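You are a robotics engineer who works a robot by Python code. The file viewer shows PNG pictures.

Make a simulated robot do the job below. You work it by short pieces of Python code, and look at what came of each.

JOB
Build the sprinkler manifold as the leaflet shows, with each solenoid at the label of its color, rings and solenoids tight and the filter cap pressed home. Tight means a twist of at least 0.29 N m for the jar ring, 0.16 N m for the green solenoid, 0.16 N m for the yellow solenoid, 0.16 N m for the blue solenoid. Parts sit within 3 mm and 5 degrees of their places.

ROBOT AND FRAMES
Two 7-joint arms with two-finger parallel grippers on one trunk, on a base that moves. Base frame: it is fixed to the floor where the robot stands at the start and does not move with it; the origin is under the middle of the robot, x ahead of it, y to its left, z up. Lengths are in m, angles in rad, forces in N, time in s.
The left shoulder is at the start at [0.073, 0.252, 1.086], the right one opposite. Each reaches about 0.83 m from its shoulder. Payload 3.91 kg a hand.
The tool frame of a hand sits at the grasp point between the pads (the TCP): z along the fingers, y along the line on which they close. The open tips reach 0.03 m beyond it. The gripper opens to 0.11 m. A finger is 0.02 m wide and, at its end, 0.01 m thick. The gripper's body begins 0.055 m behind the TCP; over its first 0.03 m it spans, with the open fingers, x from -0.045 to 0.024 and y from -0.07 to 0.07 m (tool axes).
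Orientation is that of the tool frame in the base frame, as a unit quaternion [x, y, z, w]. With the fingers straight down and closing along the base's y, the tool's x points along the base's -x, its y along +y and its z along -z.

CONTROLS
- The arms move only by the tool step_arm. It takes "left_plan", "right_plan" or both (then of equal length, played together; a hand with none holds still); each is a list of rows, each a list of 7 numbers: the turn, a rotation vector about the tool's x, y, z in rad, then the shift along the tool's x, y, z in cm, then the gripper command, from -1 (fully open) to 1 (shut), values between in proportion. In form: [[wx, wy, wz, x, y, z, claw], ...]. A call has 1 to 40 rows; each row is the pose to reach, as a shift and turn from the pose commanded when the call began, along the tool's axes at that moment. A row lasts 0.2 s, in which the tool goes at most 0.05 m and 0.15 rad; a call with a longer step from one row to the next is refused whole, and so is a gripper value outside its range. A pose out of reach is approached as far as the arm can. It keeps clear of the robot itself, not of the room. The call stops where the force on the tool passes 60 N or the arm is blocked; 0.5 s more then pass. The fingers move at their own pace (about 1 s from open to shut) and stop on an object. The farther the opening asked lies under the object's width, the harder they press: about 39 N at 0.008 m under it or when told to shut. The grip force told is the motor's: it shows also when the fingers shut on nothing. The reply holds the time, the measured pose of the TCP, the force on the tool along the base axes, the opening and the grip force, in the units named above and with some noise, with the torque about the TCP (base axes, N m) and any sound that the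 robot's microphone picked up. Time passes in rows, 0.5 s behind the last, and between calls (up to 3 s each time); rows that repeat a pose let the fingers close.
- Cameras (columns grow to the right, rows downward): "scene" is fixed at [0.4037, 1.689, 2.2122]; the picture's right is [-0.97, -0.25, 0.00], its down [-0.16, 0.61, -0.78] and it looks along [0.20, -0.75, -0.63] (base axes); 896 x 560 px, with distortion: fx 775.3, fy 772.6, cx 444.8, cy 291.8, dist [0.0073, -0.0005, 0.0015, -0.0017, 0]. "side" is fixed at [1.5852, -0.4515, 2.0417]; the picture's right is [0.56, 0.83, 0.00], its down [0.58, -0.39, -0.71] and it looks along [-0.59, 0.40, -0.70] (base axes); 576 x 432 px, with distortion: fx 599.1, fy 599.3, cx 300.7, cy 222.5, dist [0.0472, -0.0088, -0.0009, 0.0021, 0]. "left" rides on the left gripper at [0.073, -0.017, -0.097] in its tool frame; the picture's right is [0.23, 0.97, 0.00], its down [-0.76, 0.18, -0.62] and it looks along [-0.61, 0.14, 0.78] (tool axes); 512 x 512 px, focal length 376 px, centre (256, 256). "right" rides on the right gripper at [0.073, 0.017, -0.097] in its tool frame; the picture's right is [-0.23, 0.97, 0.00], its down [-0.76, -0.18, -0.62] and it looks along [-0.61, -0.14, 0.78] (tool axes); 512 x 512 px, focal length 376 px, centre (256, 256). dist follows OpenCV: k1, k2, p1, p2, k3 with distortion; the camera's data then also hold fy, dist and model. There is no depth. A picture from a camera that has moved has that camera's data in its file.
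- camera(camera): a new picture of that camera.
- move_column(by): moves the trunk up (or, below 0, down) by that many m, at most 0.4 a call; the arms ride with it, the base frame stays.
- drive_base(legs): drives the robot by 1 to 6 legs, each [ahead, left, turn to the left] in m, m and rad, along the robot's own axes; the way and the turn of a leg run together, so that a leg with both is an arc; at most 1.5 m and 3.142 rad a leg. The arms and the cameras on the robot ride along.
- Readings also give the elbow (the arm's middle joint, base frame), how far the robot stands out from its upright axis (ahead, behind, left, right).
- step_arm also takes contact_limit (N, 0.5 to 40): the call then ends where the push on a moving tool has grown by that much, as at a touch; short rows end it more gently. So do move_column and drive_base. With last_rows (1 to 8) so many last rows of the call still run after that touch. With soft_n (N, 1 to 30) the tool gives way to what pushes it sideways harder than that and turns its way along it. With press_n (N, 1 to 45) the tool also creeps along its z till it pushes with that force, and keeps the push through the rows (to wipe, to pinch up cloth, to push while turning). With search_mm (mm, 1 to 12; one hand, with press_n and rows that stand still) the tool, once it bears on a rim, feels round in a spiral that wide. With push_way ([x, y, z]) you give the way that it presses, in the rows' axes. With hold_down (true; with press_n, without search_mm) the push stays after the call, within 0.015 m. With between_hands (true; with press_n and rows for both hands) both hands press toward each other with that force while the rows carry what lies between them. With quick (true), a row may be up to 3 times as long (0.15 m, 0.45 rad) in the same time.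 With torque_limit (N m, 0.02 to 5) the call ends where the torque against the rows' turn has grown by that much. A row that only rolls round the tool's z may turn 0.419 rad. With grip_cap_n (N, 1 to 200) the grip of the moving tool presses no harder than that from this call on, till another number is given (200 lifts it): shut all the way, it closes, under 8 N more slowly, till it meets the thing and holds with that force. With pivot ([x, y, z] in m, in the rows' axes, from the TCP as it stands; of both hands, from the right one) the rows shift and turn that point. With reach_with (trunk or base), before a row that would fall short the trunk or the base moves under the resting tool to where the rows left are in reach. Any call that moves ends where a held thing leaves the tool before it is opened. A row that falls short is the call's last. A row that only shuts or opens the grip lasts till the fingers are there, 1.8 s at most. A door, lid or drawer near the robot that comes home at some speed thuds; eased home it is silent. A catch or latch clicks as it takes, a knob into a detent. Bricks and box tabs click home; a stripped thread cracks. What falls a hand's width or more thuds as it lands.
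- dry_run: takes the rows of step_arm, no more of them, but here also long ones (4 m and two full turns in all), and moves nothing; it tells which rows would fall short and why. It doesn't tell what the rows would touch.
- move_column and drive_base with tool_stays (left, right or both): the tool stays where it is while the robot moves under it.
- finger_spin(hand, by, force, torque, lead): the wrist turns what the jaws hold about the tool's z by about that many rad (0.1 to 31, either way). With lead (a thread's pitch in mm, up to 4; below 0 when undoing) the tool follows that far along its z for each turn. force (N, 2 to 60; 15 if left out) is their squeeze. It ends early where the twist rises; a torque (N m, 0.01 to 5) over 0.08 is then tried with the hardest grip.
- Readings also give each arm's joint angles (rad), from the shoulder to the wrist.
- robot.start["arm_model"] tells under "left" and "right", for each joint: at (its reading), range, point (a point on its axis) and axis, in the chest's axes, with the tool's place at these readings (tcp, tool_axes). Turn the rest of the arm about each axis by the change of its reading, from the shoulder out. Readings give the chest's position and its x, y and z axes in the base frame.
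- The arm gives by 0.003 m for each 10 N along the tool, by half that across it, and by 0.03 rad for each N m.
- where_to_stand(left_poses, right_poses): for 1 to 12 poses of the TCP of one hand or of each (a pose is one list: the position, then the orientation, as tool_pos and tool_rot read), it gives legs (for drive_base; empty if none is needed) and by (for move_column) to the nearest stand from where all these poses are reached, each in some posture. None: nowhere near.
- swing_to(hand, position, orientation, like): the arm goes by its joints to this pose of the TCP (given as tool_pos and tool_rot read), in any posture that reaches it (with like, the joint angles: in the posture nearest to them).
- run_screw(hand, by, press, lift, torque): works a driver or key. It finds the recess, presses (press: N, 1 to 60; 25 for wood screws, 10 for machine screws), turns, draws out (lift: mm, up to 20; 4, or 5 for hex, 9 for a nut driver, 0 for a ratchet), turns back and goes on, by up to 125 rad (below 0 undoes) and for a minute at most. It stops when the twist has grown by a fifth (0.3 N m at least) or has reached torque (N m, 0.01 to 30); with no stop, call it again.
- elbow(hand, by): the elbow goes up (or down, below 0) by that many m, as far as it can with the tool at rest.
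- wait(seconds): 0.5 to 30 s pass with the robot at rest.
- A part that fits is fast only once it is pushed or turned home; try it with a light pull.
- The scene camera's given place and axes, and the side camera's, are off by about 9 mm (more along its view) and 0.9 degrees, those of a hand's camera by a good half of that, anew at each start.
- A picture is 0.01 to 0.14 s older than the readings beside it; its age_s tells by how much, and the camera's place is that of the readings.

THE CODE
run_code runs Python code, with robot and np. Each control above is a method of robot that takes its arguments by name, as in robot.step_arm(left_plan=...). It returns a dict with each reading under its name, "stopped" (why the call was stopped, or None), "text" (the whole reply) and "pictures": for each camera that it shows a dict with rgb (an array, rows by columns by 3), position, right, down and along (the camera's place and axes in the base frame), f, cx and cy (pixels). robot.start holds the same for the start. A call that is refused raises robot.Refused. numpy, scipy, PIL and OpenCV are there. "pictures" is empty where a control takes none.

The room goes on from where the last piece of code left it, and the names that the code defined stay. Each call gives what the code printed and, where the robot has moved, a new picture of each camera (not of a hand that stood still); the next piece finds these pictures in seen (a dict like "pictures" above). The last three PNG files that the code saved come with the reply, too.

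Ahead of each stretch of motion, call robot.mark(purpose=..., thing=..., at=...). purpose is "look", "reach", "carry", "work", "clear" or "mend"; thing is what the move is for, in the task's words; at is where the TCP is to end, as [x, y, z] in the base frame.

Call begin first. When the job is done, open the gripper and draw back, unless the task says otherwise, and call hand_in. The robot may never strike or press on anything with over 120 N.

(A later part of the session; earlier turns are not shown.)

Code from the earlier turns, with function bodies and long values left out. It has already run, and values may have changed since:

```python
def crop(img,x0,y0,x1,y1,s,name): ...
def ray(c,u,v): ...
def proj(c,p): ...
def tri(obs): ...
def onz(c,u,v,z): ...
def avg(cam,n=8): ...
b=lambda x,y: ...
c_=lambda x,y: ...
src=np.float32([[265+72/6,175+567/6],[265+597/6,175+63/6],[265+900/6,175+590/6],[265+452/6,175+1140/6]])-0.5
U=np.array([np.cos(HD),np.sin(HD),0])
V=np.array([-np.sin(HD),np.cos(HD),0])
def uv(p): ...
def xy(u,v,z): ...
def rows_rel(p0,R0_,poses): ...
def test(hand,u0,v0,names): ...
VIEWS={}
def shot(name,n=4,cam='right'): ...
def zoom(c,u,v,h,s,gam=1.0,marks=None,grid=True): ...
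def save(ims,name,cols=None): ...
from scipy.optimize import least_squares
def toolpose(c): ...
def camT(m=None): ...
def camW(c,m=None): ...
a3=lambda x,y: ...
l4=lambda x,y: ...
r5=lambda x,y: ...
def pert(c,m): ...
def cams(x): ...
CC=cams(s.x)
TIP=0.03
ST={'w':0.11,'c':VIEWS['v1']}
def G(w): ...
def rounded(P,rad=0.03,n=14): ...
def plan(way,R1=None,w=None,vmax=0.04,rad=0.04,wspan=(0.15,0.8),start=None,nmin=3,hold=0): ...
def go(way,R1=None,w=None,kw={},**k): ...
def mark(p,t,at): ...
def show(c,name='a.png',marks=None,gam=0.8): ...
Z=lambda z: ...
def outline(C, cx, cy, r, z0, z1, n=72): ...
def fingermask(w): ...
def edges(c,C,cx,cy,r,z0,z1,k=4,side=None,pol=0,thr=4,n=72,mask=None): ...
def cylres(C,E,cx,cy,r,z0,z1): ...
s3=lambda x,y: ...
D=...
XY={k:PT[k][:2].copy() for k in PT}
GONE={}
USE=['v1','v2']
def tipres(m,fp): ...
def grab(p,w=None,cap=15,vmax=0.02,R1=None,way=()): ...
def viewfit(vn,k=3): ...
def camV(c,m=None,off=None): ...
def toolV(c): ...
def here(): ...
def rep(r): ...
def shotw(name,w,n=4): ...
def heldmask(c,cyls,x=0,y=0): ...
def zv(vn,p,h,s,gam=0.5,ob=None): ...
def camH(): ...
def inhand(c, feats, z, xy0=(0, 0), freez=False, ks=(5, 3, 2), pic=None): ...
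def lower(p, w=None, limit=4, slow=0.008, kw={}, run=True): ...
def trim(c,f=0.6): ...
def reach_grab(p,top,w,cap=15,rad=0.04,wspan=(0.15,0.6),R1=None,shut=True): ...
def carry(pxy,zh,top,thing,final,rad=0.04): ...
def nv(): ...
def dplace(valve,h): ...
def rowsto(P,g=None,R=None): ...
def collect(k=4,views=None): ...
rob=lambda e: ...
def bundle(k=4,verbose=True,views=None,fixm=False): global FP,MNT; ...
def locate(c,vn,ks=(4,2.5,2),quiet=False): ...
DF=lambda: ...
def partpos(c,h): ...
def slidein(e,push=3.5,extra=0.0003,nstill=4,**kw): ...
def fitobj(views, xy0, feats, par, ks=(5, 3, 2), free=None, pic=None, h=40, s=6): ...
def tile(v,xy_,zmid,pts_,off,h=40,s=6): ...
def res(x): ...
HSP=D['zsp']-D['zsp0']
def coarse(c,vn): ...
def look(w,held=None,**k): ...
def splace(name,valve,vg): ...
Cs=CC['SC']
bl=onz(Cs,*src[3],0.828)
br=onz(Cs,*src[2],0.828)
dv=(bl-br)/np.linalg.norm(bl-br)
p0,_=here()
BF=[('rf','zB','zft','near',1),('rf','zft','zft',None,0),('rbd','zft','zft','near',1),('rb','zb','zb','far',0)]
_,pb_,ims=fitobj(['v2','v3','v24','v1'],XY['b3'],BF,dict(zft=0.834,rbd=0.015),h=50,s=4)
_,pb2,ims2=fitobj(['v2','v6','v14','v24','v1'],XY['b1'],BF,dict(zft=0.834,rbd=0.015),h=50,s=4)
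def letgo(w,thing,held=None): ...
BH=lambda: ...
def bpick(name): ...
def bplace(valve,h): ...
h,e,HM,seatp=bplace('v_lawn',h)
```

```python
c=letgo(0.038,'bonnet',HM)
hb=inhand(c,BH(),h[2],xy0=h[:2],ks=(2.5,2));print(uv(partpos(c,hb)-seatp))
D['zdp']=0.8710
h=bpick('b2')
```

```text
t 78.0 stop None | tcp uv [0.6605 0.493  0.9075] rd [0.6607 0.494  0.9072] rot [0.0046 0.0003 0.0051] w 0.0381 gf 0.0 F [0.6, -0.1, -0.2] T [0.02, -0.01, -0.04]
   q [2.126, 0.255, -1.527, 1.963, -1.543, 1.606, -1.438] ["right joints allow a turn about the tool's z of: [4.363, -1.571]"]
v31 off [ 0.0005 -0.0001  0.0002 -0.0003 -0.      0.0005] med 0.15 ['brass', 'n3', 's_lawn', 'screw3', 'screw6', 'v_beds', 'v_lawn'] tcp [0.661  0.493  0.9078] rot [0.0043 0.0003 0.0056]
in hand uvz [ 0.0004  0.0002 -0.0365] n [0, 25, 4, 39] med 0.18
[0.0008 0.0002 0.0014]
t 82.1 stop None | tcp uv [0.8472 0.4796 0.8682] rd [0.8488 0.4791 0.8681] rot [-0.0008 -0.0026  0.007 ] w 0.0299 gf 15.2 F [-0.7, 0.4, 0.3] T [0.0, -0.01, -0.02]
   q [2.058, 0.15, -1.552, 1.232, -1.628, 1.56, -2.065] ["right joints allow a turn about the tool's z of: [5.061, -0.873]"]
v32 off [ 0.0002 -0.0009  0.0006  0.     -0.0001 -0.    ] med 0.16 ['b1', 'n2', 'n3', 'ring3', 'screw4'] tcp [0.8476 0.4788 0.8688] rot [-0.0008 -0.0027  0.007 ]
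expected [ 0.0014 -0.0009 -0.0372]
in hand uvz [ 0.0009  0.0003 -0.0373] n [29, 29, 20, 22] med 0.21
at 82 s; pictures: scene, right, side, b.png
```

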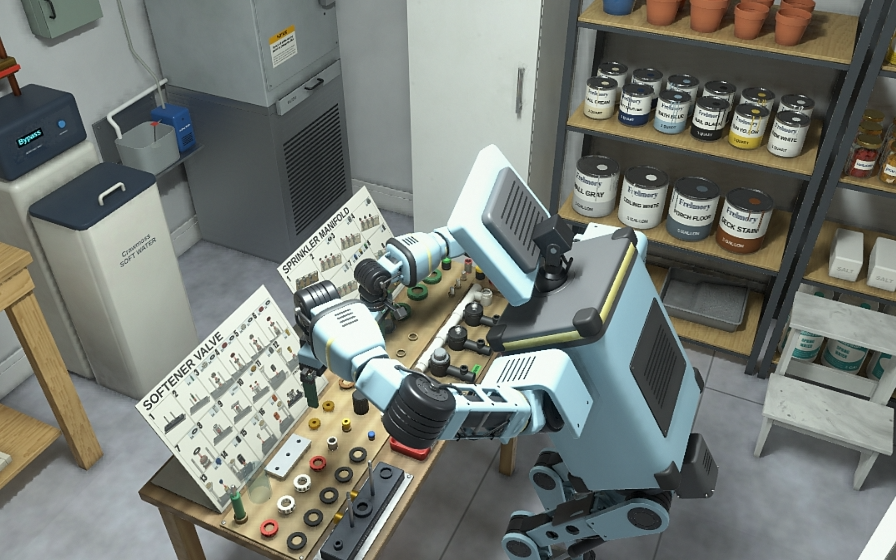

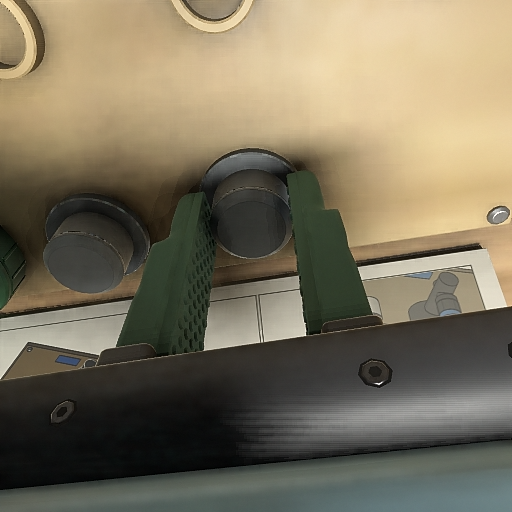

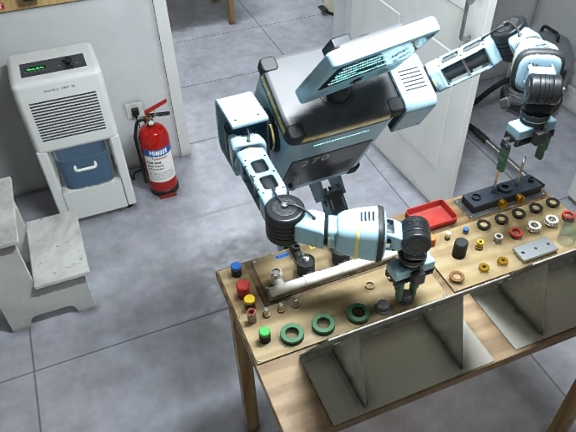

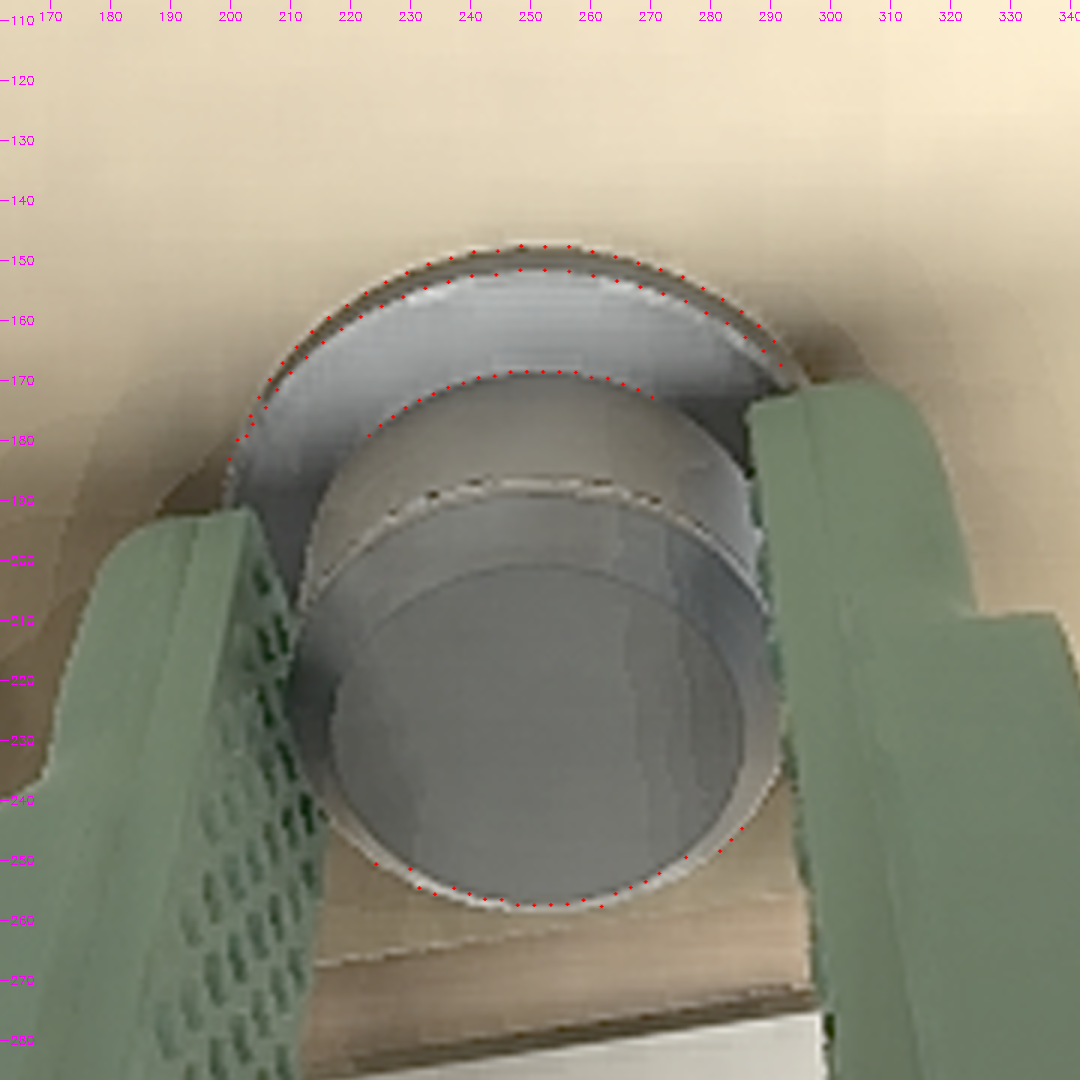

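```python
h,e,HM,seatp=bplace('v_beds',h)
```

```text
t 84.7 stop None | tcp uv [0.6584 0.3876 0.9293] rd [0.6576 0.3875 0.929 ] rot [-0.0029  0.0005  0.0055] w 0.0299 gf 15.5 F [-0.1, -0.3, -0.4] T [0.0, 0.01, -0.03]
   q [2.154, 0.581, -1.47, 2.183, -1.475, 1.655, -1.538] ["right joints allow a turn about the tool's z of: [4.538, -1.396]"]
v33 off [ 0.0001  0.0006 -0.0004  0.001   0.0003 -0.0003] med 0.2 ['n3', 'p3', 'pn2', 'pn3', 's_beds', 'v_beds', 'v_lawn', 'v_pots'] tcp [0.6583 0.3883 0.9288] rot [-0.002   0.0008  0.0053]
in hand uvz [ 0.0012  0.0002 -0.0373] n [0, 4, 0, 26] med 0.05
part - seat [ 0.0006 -0.0004  0.0205]
t 85.7 stop stopped in row 3 (right hand): the force on the tool changed by as much as was asked; the commanded pose now lies on the row's line, as far along as the tool got | tcp uv [0.6582 0.3894 0.925 ] rd [0.6578 0.3881 0.9262] rot [-0.0008 -0.0006  0.0062] w 0.0297 gf 15.2 F [0.3, 1.0, -0.4] T [-0.04, -0.01, 0.0]
   q [2.147, 0.581, -1.471, 2.185, -1.484, 1.653, -1.536] ["right joints allow a turn about the tool's z of: [4.538, -1.396]", "stopped in row 3 (right hand): the force on the tool changed by as much as was asked; the commanded pose now lies on the row's line, as far along as the tool got"]
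v34 off [ 0.0001 -0.0007  0.0008 -0.0007  0.0003 -0.0005] med 0.19 ['n3', 'p3', 'pn2', 'pn3', 's_beds', 'v_beds', 'v_lawn', 'v_pots'] tcp [0.6584 0.3886 0.9258] rot [-0.0016 -0.0003  0.0057]
part - seat [ 0.0007 -0.0001  0.0175]
at 86 s; pictures: scene, right, side, a.png
```

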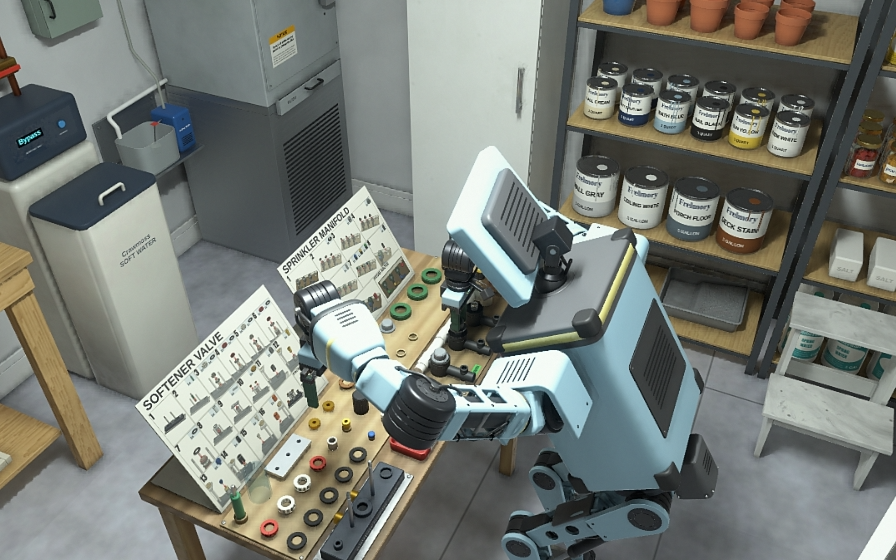

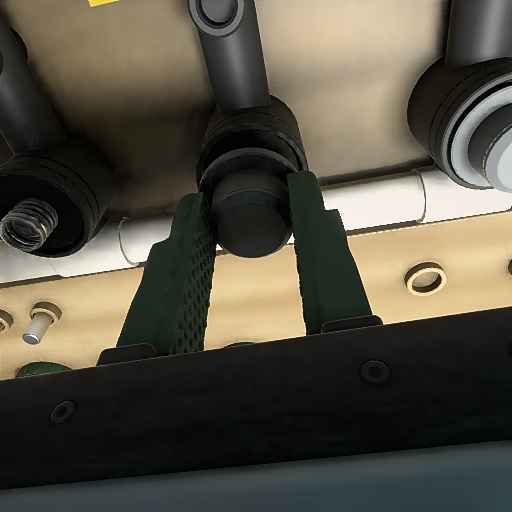

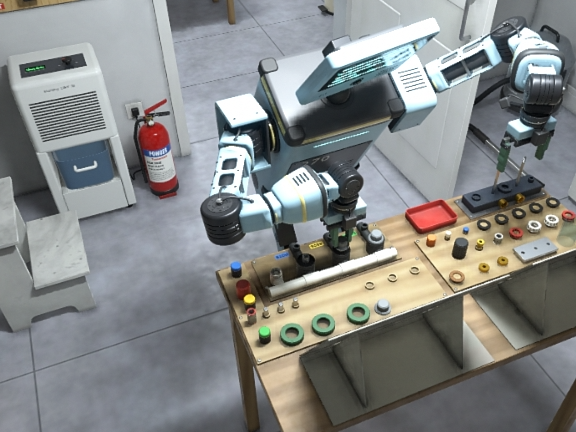

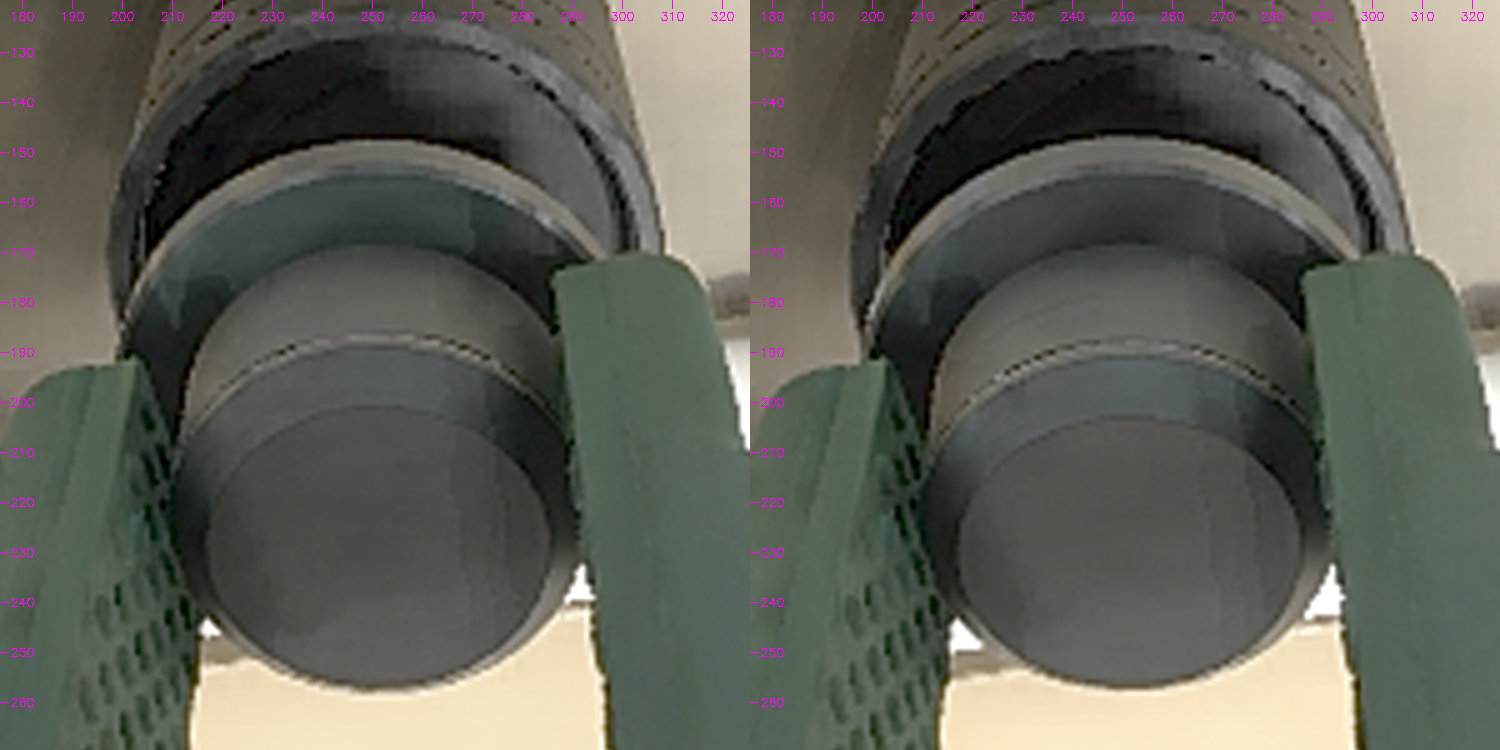

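```python
r=slidein(0.0013*U,push=2.5,extra=0,nstill=2)
c2=look(0.030,HM);e=partpos(c2,h)-seatp;print('part - seat',uv(e))
save([zoom(c2,251,195,75,6,0.55)],'a.png')
```

```text
t 86.9 stop None | tcp uv [0.6579 0.3883 0.9226] rd [0.6562 0.3882 0.9219] rot [-0.0023  0.0013  0.0049] w 0.0297 gf 14.7 F [-0.1, -0.5, -0.1] T [0.01, -0.04, 0.03]
   q [2.14, 0.579, -1.477, 2.19, -1.492, 1.648, -1.532] ["right joints allow a turn about the tool's z of: [4.538, -1.396]"]
v35 off [-0.0004  0.0009 -0.0003  0.0008 -0.0009  0.0007] med 0.18 ['n3', 'p3', 'pn2', 'pn3', 's_beds', 'v_beds', 'v_lawn', 'v_pots'] tcp [0.6575 0.3893 0.9223] rot [-0.0016  0.0004  0.0056]
part - seat [-0.0003  0.0006  0.0141]
at 87 s; pictures: scene, right, side, a.png
```

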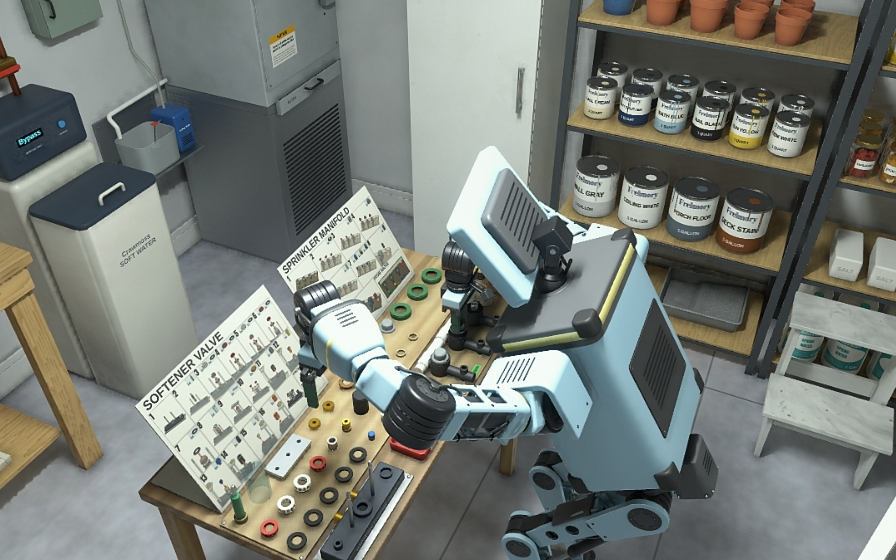

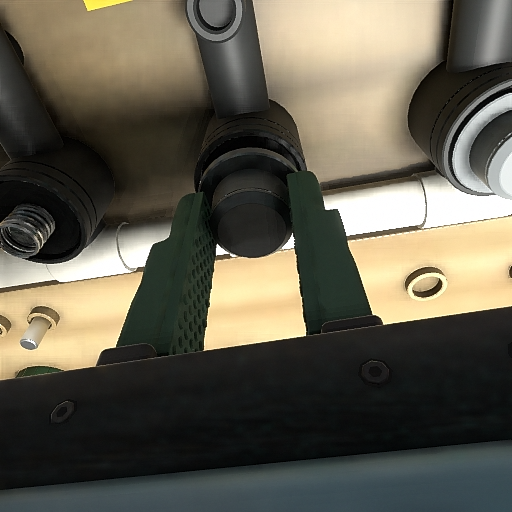

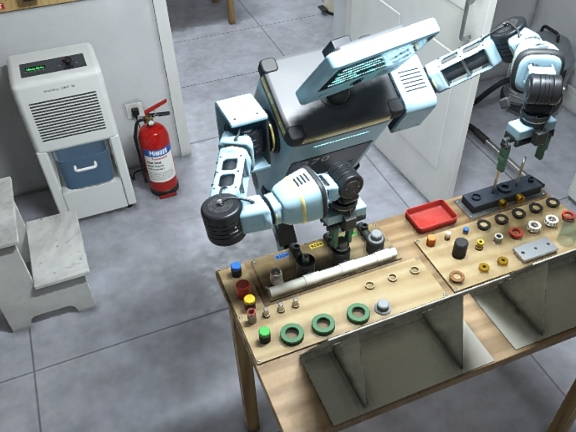

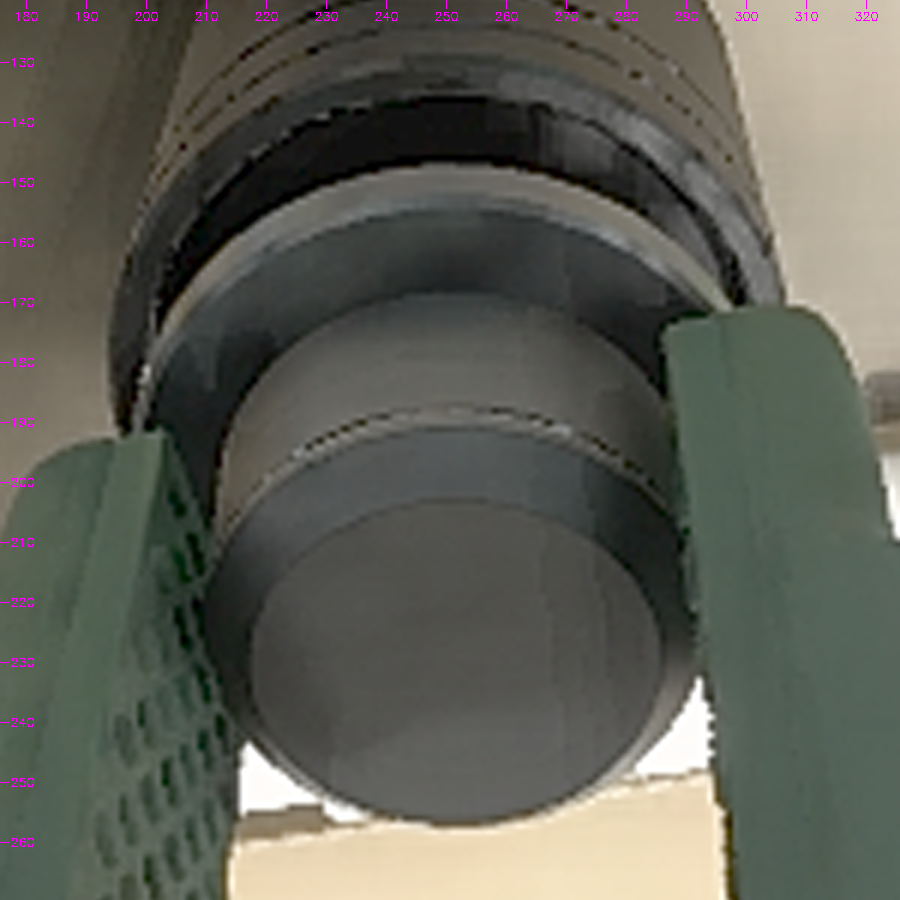

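```python
hb=h-0.0004*U
e=partpos(c2,hb)-seatp
r=lower(toolV(c2)[0]-e-Z(0.0003),limit=4)
c2=look(0.030,HM);e=partpos(c2,hb)-seatp;print('part - seat',uv(e))
save([zoom(c2,251,195,75,6,0.55)],'a.png')
```

```text
t 89.2 stop None | tcp uv [0.6577 0.3892 0.9088] rd [0.6573 0.3881 0.9095] rot [-0.001  -0.0002  0.006 ] w 0.0297 gf 15.0 F [0.4, 0.2, 2.6] T [-0.01, -0.02, -0.03]
   q [2.115, 0.585, -1.494, 2.194, -1.531, 1.634, -1.536] ["right joints allow a turn about the tool's z of: [4.538, -1.396]"]
v36 off [ 0.0003 -0.0012  0.0001 -0.0001 -0.0014 -0.001 ] med 0.18 ['n3', 'p3', 'pn3', 's_beds', 'v_beds', 'v_lawn', 'v_pots'] tcp [0.6584 0.3881 0.9091] rot [-0.0011 -0.0017  0.0051]
part - seat [ 0.0003 -0.0006  0.0008]
at 89 s; pictures: scene, right, side, a.png
```

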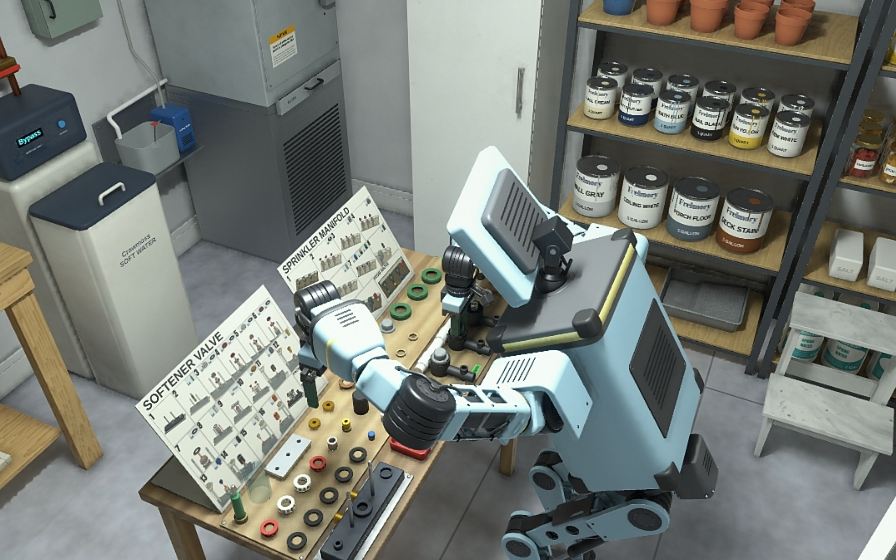

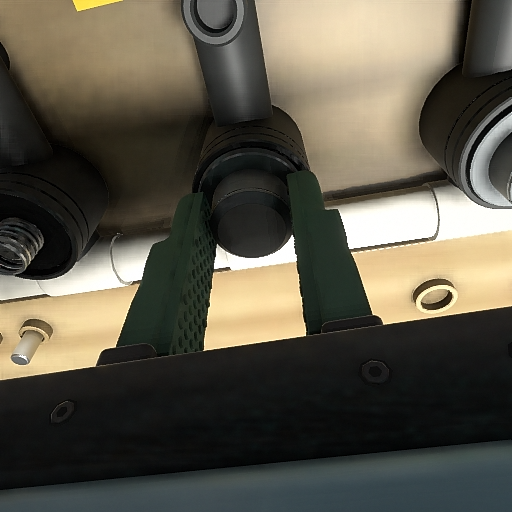

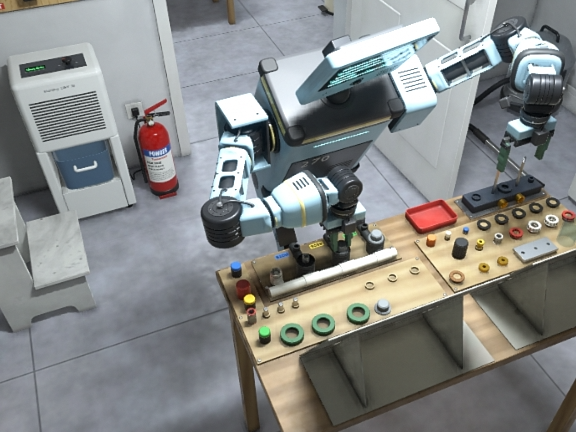

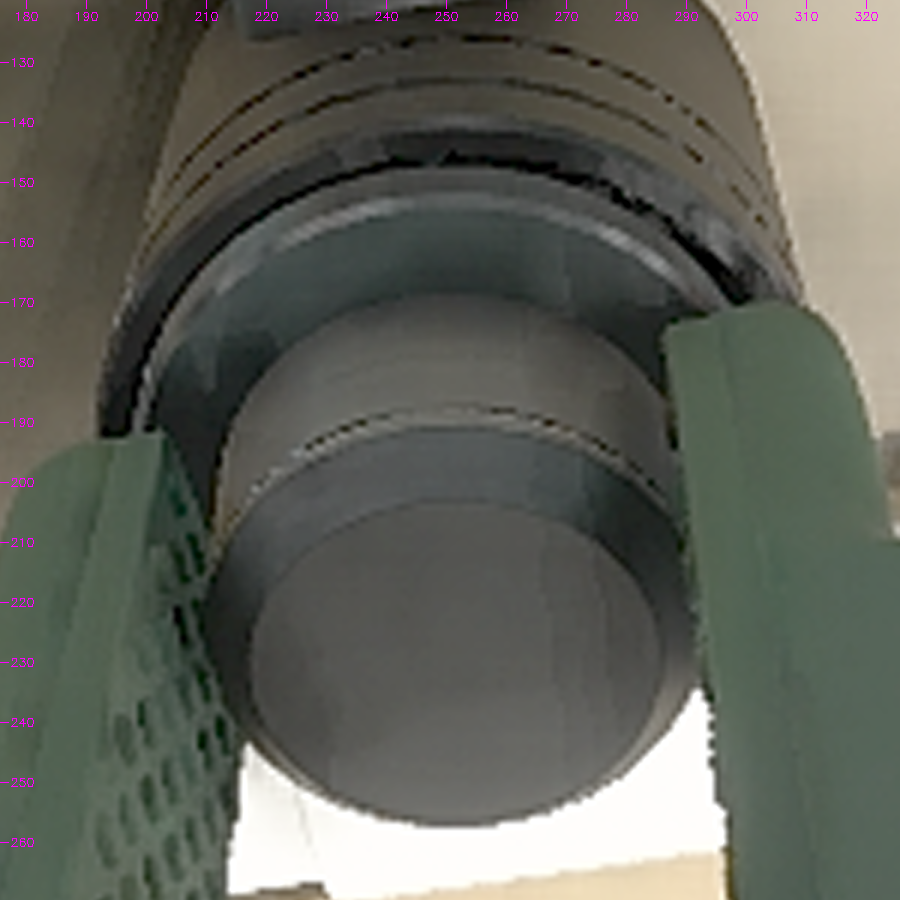

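```python
c=letgo(0.038,'bonnet',HM)
im0=zoom(c,251,195,75,5,0.55)
ims=[]
for v in('v33','v35'):
    C=camV(VIEWS[v]);q=proj(C,np.r_[XY['v_pots'],0.879]);ims.append(zoom(VIEWS[v],q[0],q[1],37,10,0.5,[outline(C,*XY['v_pots'],0.0091,0.8699,0.8699+HSP,36)[0]]))
save([im0]+ims,'a.png')
h=bpick('b1')
```

```text
t 89.8 stop None | tcp uv [0.6584 0.3885 0.9067] rd [0.657  0.3878 0.9071] rot [-0.0018 -0.0024  0.0068] w 0.0374 gf 0.1 F [0.2, 0.1, -0.2] T [-0.02, 0.01, -0.01]
   q [2.112, 0.585, -1.497, 2.196, -1.536, 1.63, -1.536] ["right joints allow a turn about the tool's z of: [4.538, -1.396]"]
v37 off [-0.     -0.0004  0.      0.0003 -0.001  -0.0015] med 0.16 ['n3', 'p3', 'pn3', 's_beds', 'v_beds', 'v_lawn', 'v_pots'] tcp [0.6585 0.388  0.9068] rot [-0.0015 -0.0034  0.0052]
t 93.7 stop None | tcp uv [0.8552 0.4119 0.8691] rd [0.8545 0.4124 0.8675] rot [0.0043 0.0024 0.0075] w 0.0303 gf 15.0 F [-0.2, -0.2, -0.9] T [0.03, 0.04, -0.01]
   q [2.068, 0.325, -1.552, 1.351, -1.613, 1.564, -2.122] ["right joints allow a turn about the tool's z of: [5.061, -0.873]"]
v38 off [-0.0011  0.0003 -0.0001  0.0002  0.0005 -0.0002] med 0.22 ['ring3'] tcp [0.854  0.412  0.8689] rot [0.0045 0.0029 0.0073]
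expected [-0.0003 -0.0017 -0.0374]
in hand uvz [-0.0002  0.0003 -0.0374] n [29, 28, 21, 23] med 0.24
at 94 s; pictures: scene, right, side, b.png
```

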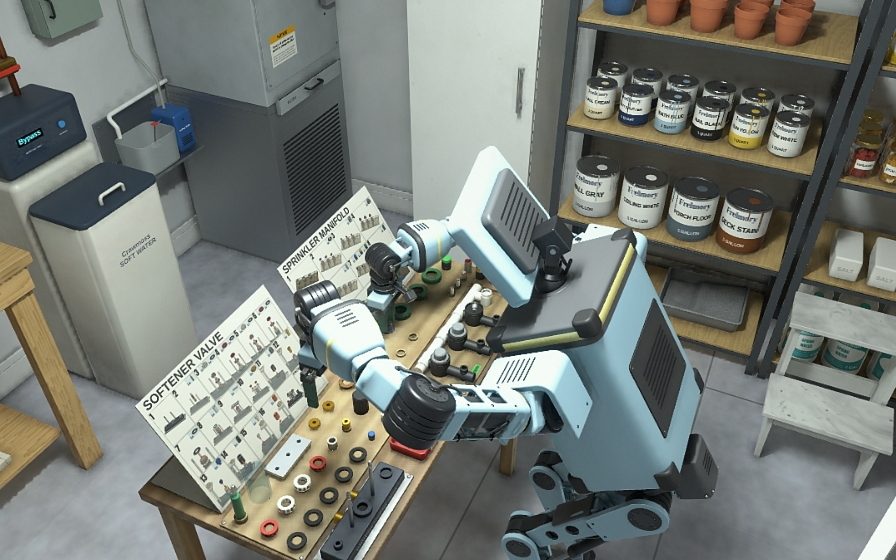

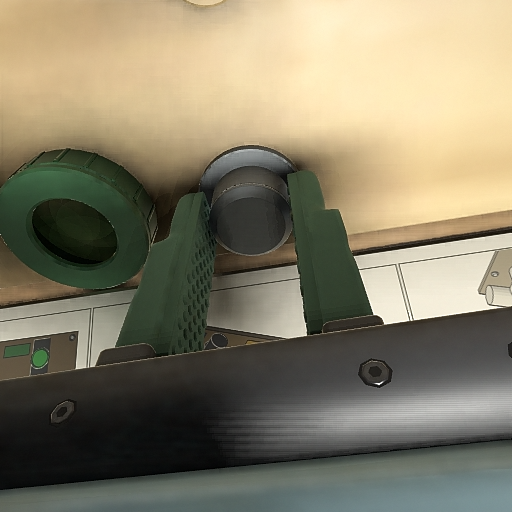

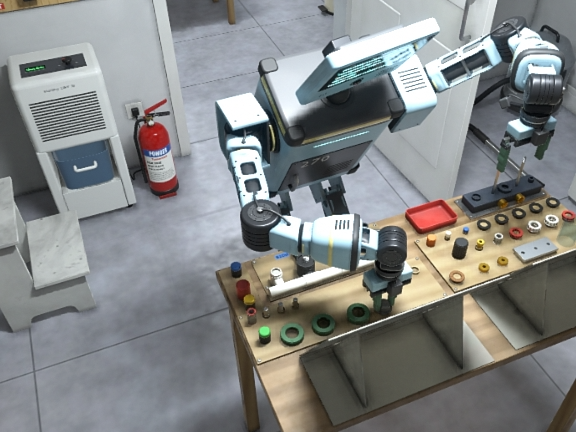

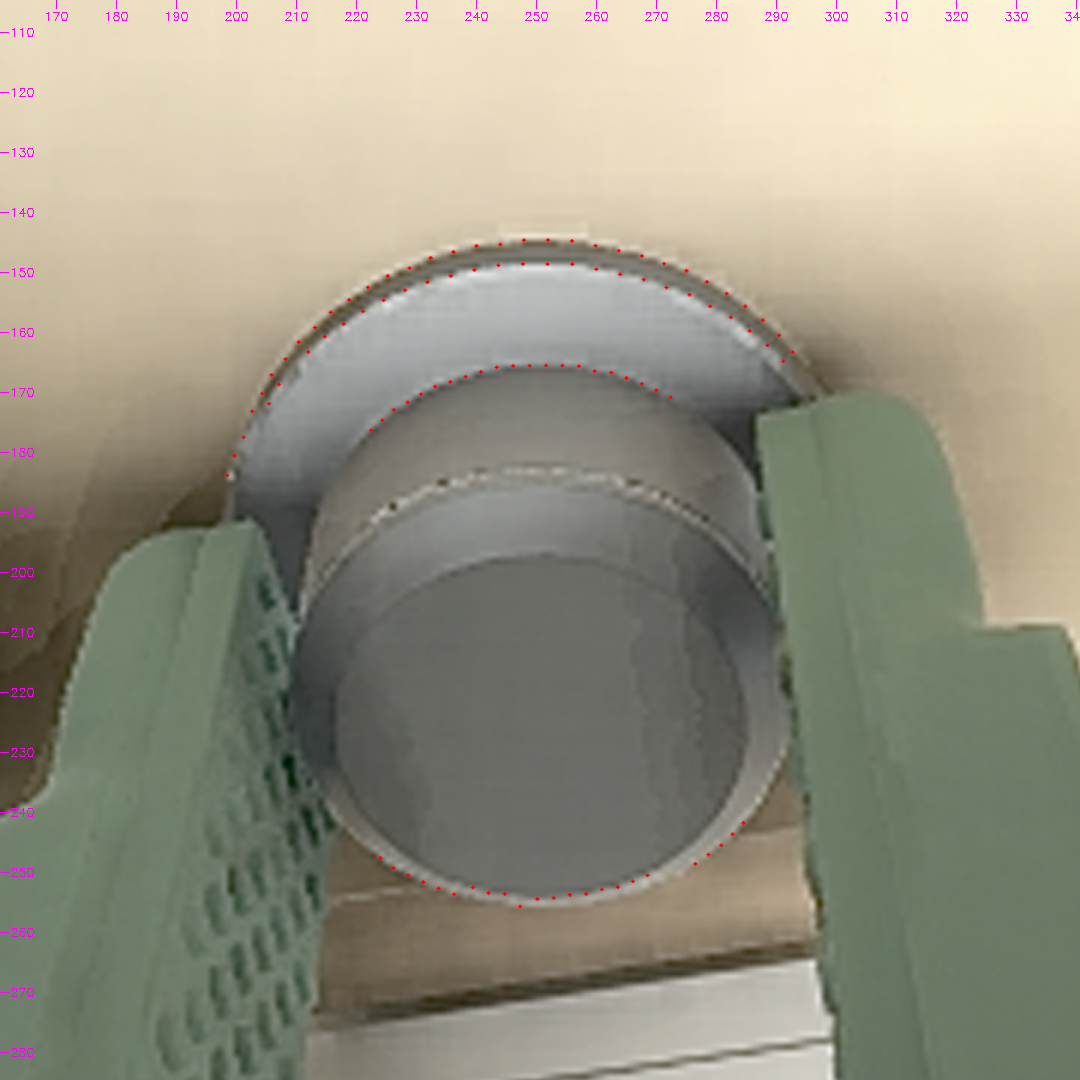

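View /workdir/runs/start0/a.png

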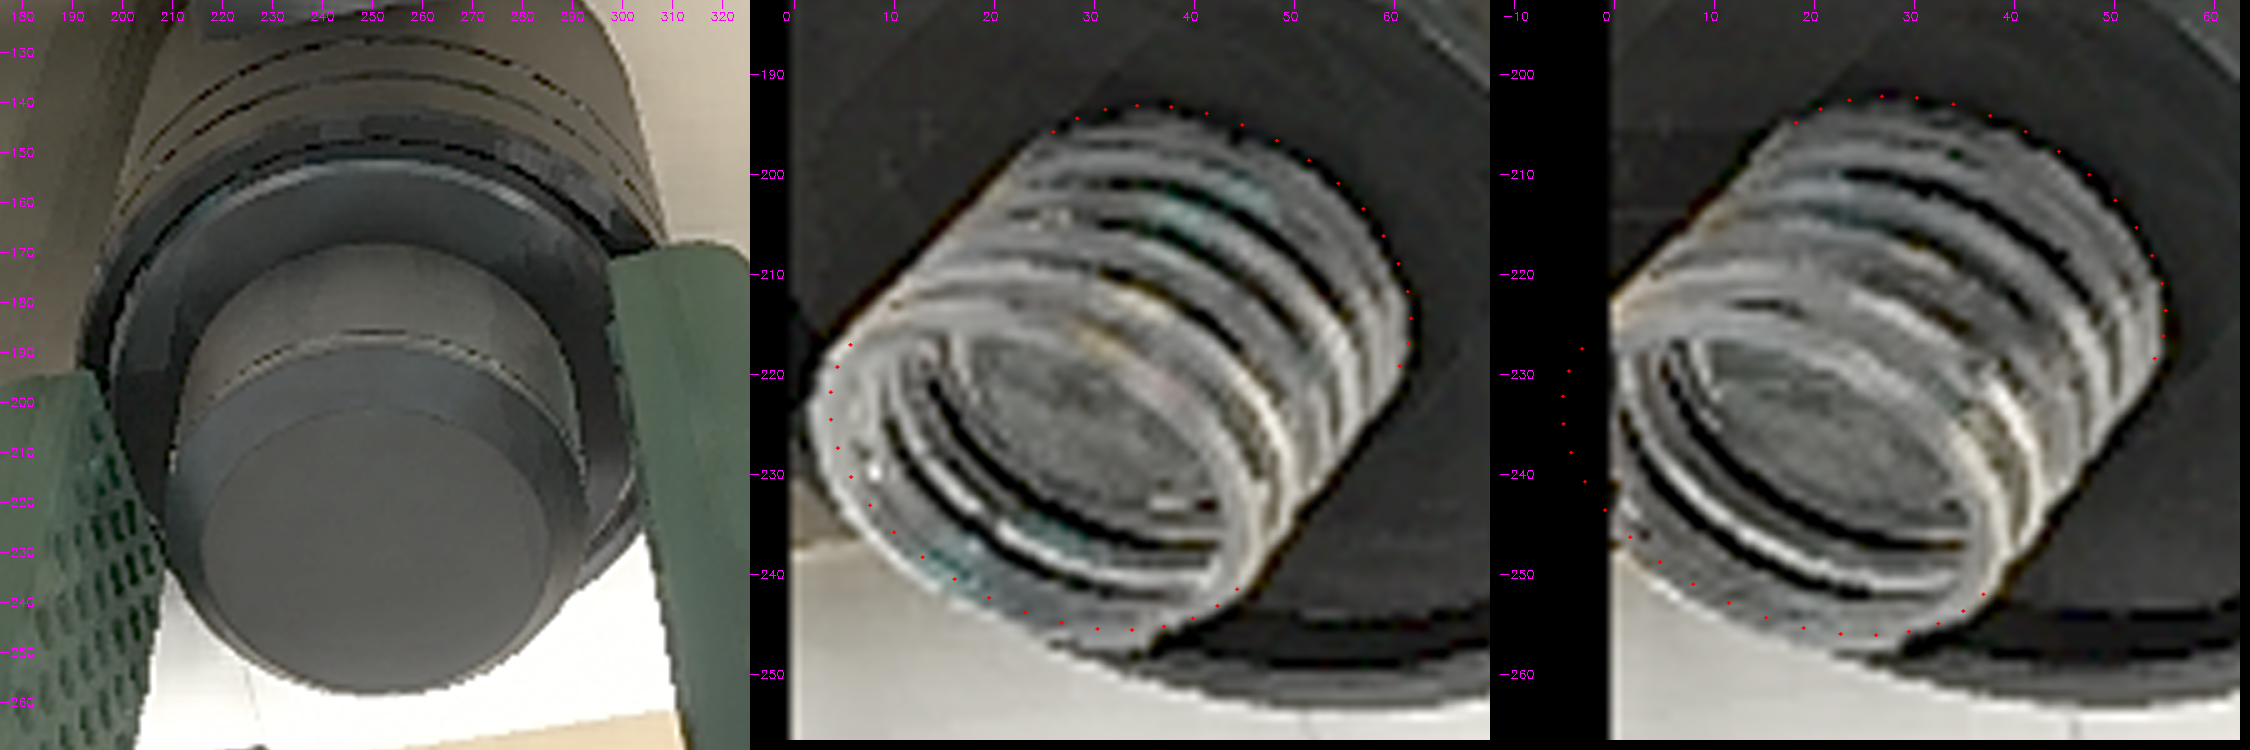

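```python
h,e,HM,seatp=bplace('v_pots',h)
```

```text
t 96.6 stop None | tcp uv [0.6584 0.2831 0.9283] rd [0.6563 0.2823 0.9287] rot [0.0052 0.0044 0.0072] w 0.0303 gf 15.2 F [-0.1, 0.0, -0.1] T [-0.01, 0.01, 0.01]
   q [2.145, 0.937, -1.436, 2.302, -1.452, 1.674, -1.775] ["right joints allow a turn about the tool's z of: [4.712, -1.222]"]
v39 off [-0.0008  0.0003  0.0007 -0.0006 -0.0003 -0.0005] med 0.17 ['filt', 'n2', 'p1', 'p2', 'pn1', 'pn2', 's_pots', 'v_beds', 'v_pots'] tcp [0.6576 0.2832 0.9291] rot [0.0046 0.004  0.0067]
in hand uvz [-0.0003  0.0003 -0.0374] n [2, 12, 5, 23] med 0.14
part - seat [-0.0001 -0.0008  0.0207]
t 99.1 stop None | tcp uv [0.6569 0.2843 0.9094] rd [0.6569 0.2845 0.9086] rot [0.0032 0.0031 0.006 ] w 0.0303 gf 14.5 F [-0.4, 0.1, 2.5] T [-0.02, 0.01, -0.03]
   q [2.101, 0.937, -1.459, 2.311, -1.511, 1.648, -1.773] ["right joints allow a turn about the tool's z of: [4.712, -1.222]"]
v40 off [ 0.0004 -0.0002 -0.0002 -0.0002  0.0002  0.0009] med 0.16 ['filt', 'n2', 'p1', 'p2', 'pn1', 'pn2', 's_pots', 'v_beds', 'v_pots'] tcp [0.6573 0.2842 0.9092] rot [0.003  0.0033 0.0069]
part - seat [-0.0003  0.0002  0.0009]
at 99 s; pictures: scene, right, side, a.png
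```

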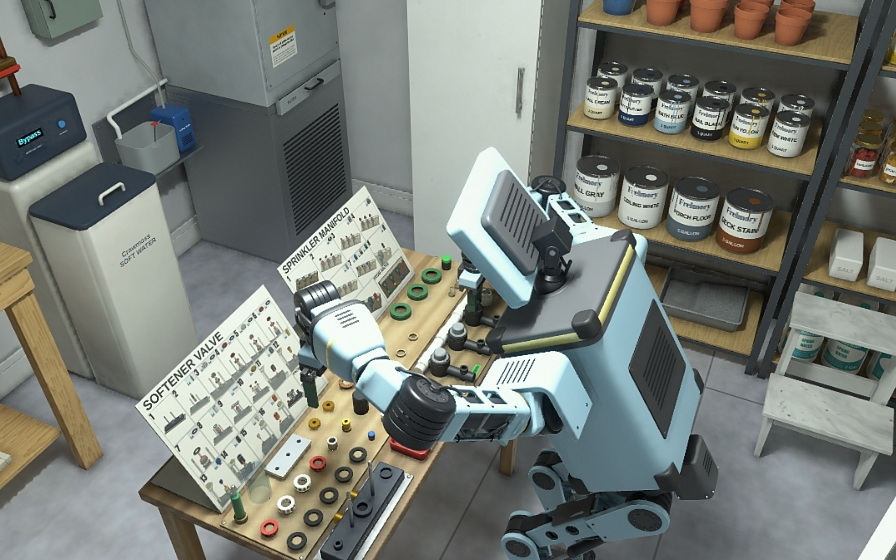

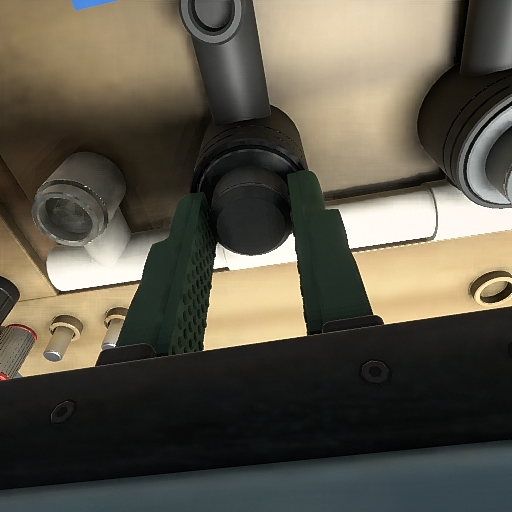

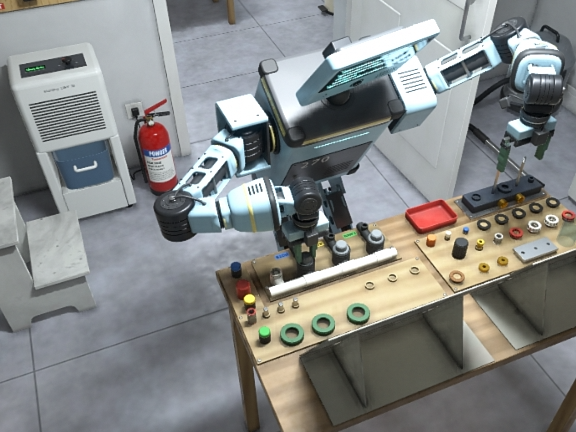

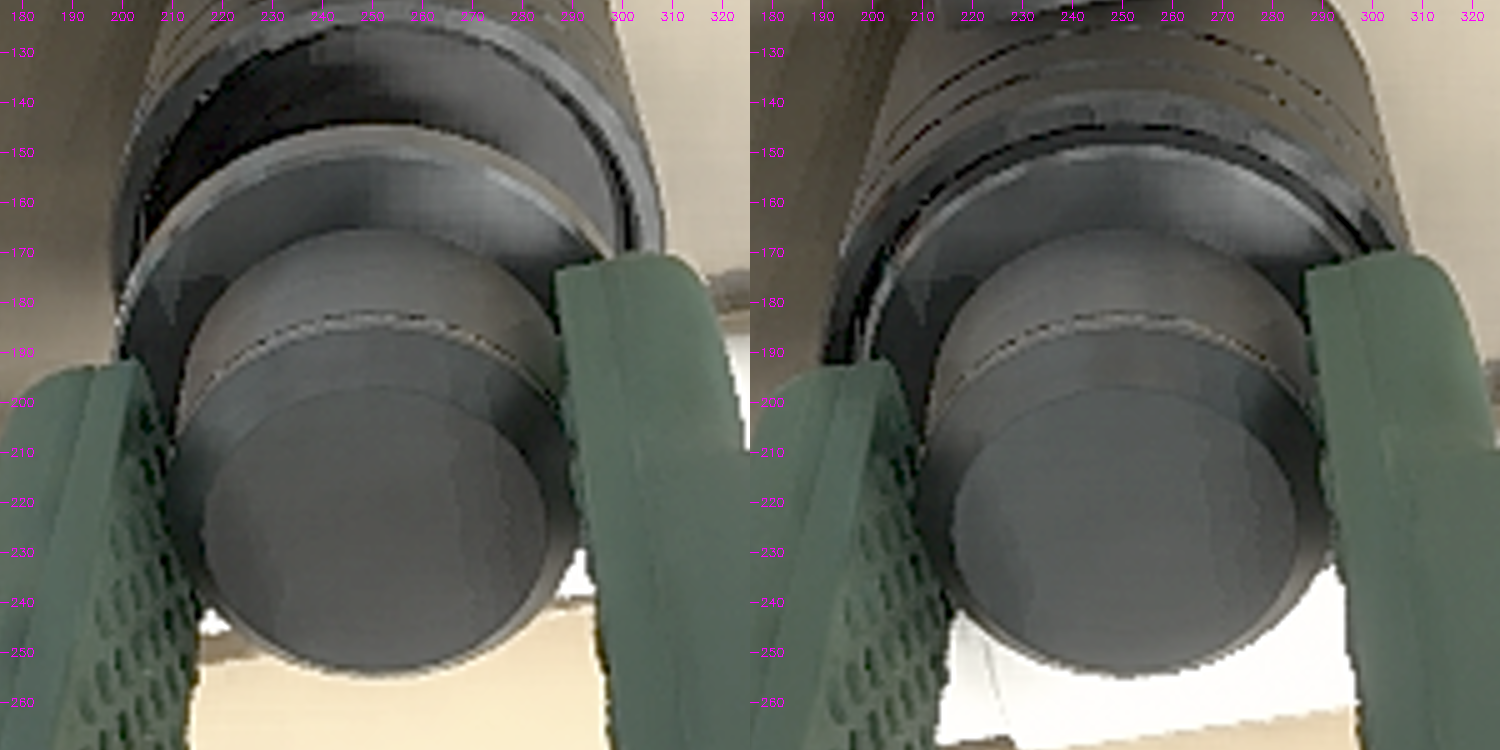

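```python
c=letgo(0.038,'bonnet',HM)
ax=np.r_[XY['v_lawn']-XY['v_pots'],0];ax/=np.linalg.norm(ax);nu=np.array([ax[1],-ax[0],0])
obs=[('v1',a3(620,862)),('v1',a3(620,975)),('v4',s3(500,605)),('v4',s3(500,727)),('v5',s3(420,727)),('v5',s3(420,872)),('v15',s3(1100,553)),('v15',s3(1100,712))]
def res(x):
    P0=np.r_[XY['v_pots'],0]+nu*x[0]+Z(x[1]);o_=[]
    for v,q in obs:
        o,d=ray(camV(VIEWS[v]),*q);n=np.cross(d,ax);n/=np.linalg.norm(n);o_.append(abs((o-P0)@n)-x[2])
    return np.array(o_)*1e3
s=least_squares(res,[0.046,0.845,0.013]);print('pipe: offset, z, r',s.x,s.fun)
SO=[('rso','zB','zB','near',1),('rsc2','zso','zso','far',0)]
XY['blue'],ps_,i1=fitobj(['v18','v0'],xy(0.5905,0.1075,0)[:2],SO,dict(rso=0.013,rsc2=0.014,zso=0.864),h=80,s=3);D.update(ps_)
XY['green'],_,i2=fitobj(['v21','v1'],xy(0.821,0.1035,0)[:2],SO,{},h=60,s=4)
save(i1+i2,'a.png',4)
```

```text
t 99.9 stop None | tcp uv [0.6571 0.2836 0.9072] rd [0.6566 0.2833 0.9072] rot [0.0019 0.0034 0.0069] w 0.0404 gf 0.1 F [0.6, 0.4, -0.6] T [0.02, 0.03, 0.03]
   q [2.1, 0.937, -1.461, 2.311, -1.513, 1.648, -1.772] ["right joints allow a turn about the tool's z of: [4.712, -1.222]"]
v41 off [ 0.0002  0.0005  0.0008 -0.0002  0.0003  0.0001] med 0.15 ['filt', 'n2', 'p1', 'pn1', 's_pots', 'v_beds', 'v_pots'] tcp [0.6572 0.2841 0.908 ] rot [0.0018 0.0037 0.007 ]
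pipe: offset, z, r [0.0409 0.8458 0.013 ] [ 0.3012  0.7226 -1.5629 -0.1041  0.1093 -0.8856  0.7489  0.6706]
[0.5923 0.1083] {'rso': 0.0142, 'rsc2': 0.0123, 'zso': 0.8678} med 0.26 n 103
[0.8209 0.1029] {} med 0.2 n 74
at 100 s; pictures: scene, right, side, a.png
```

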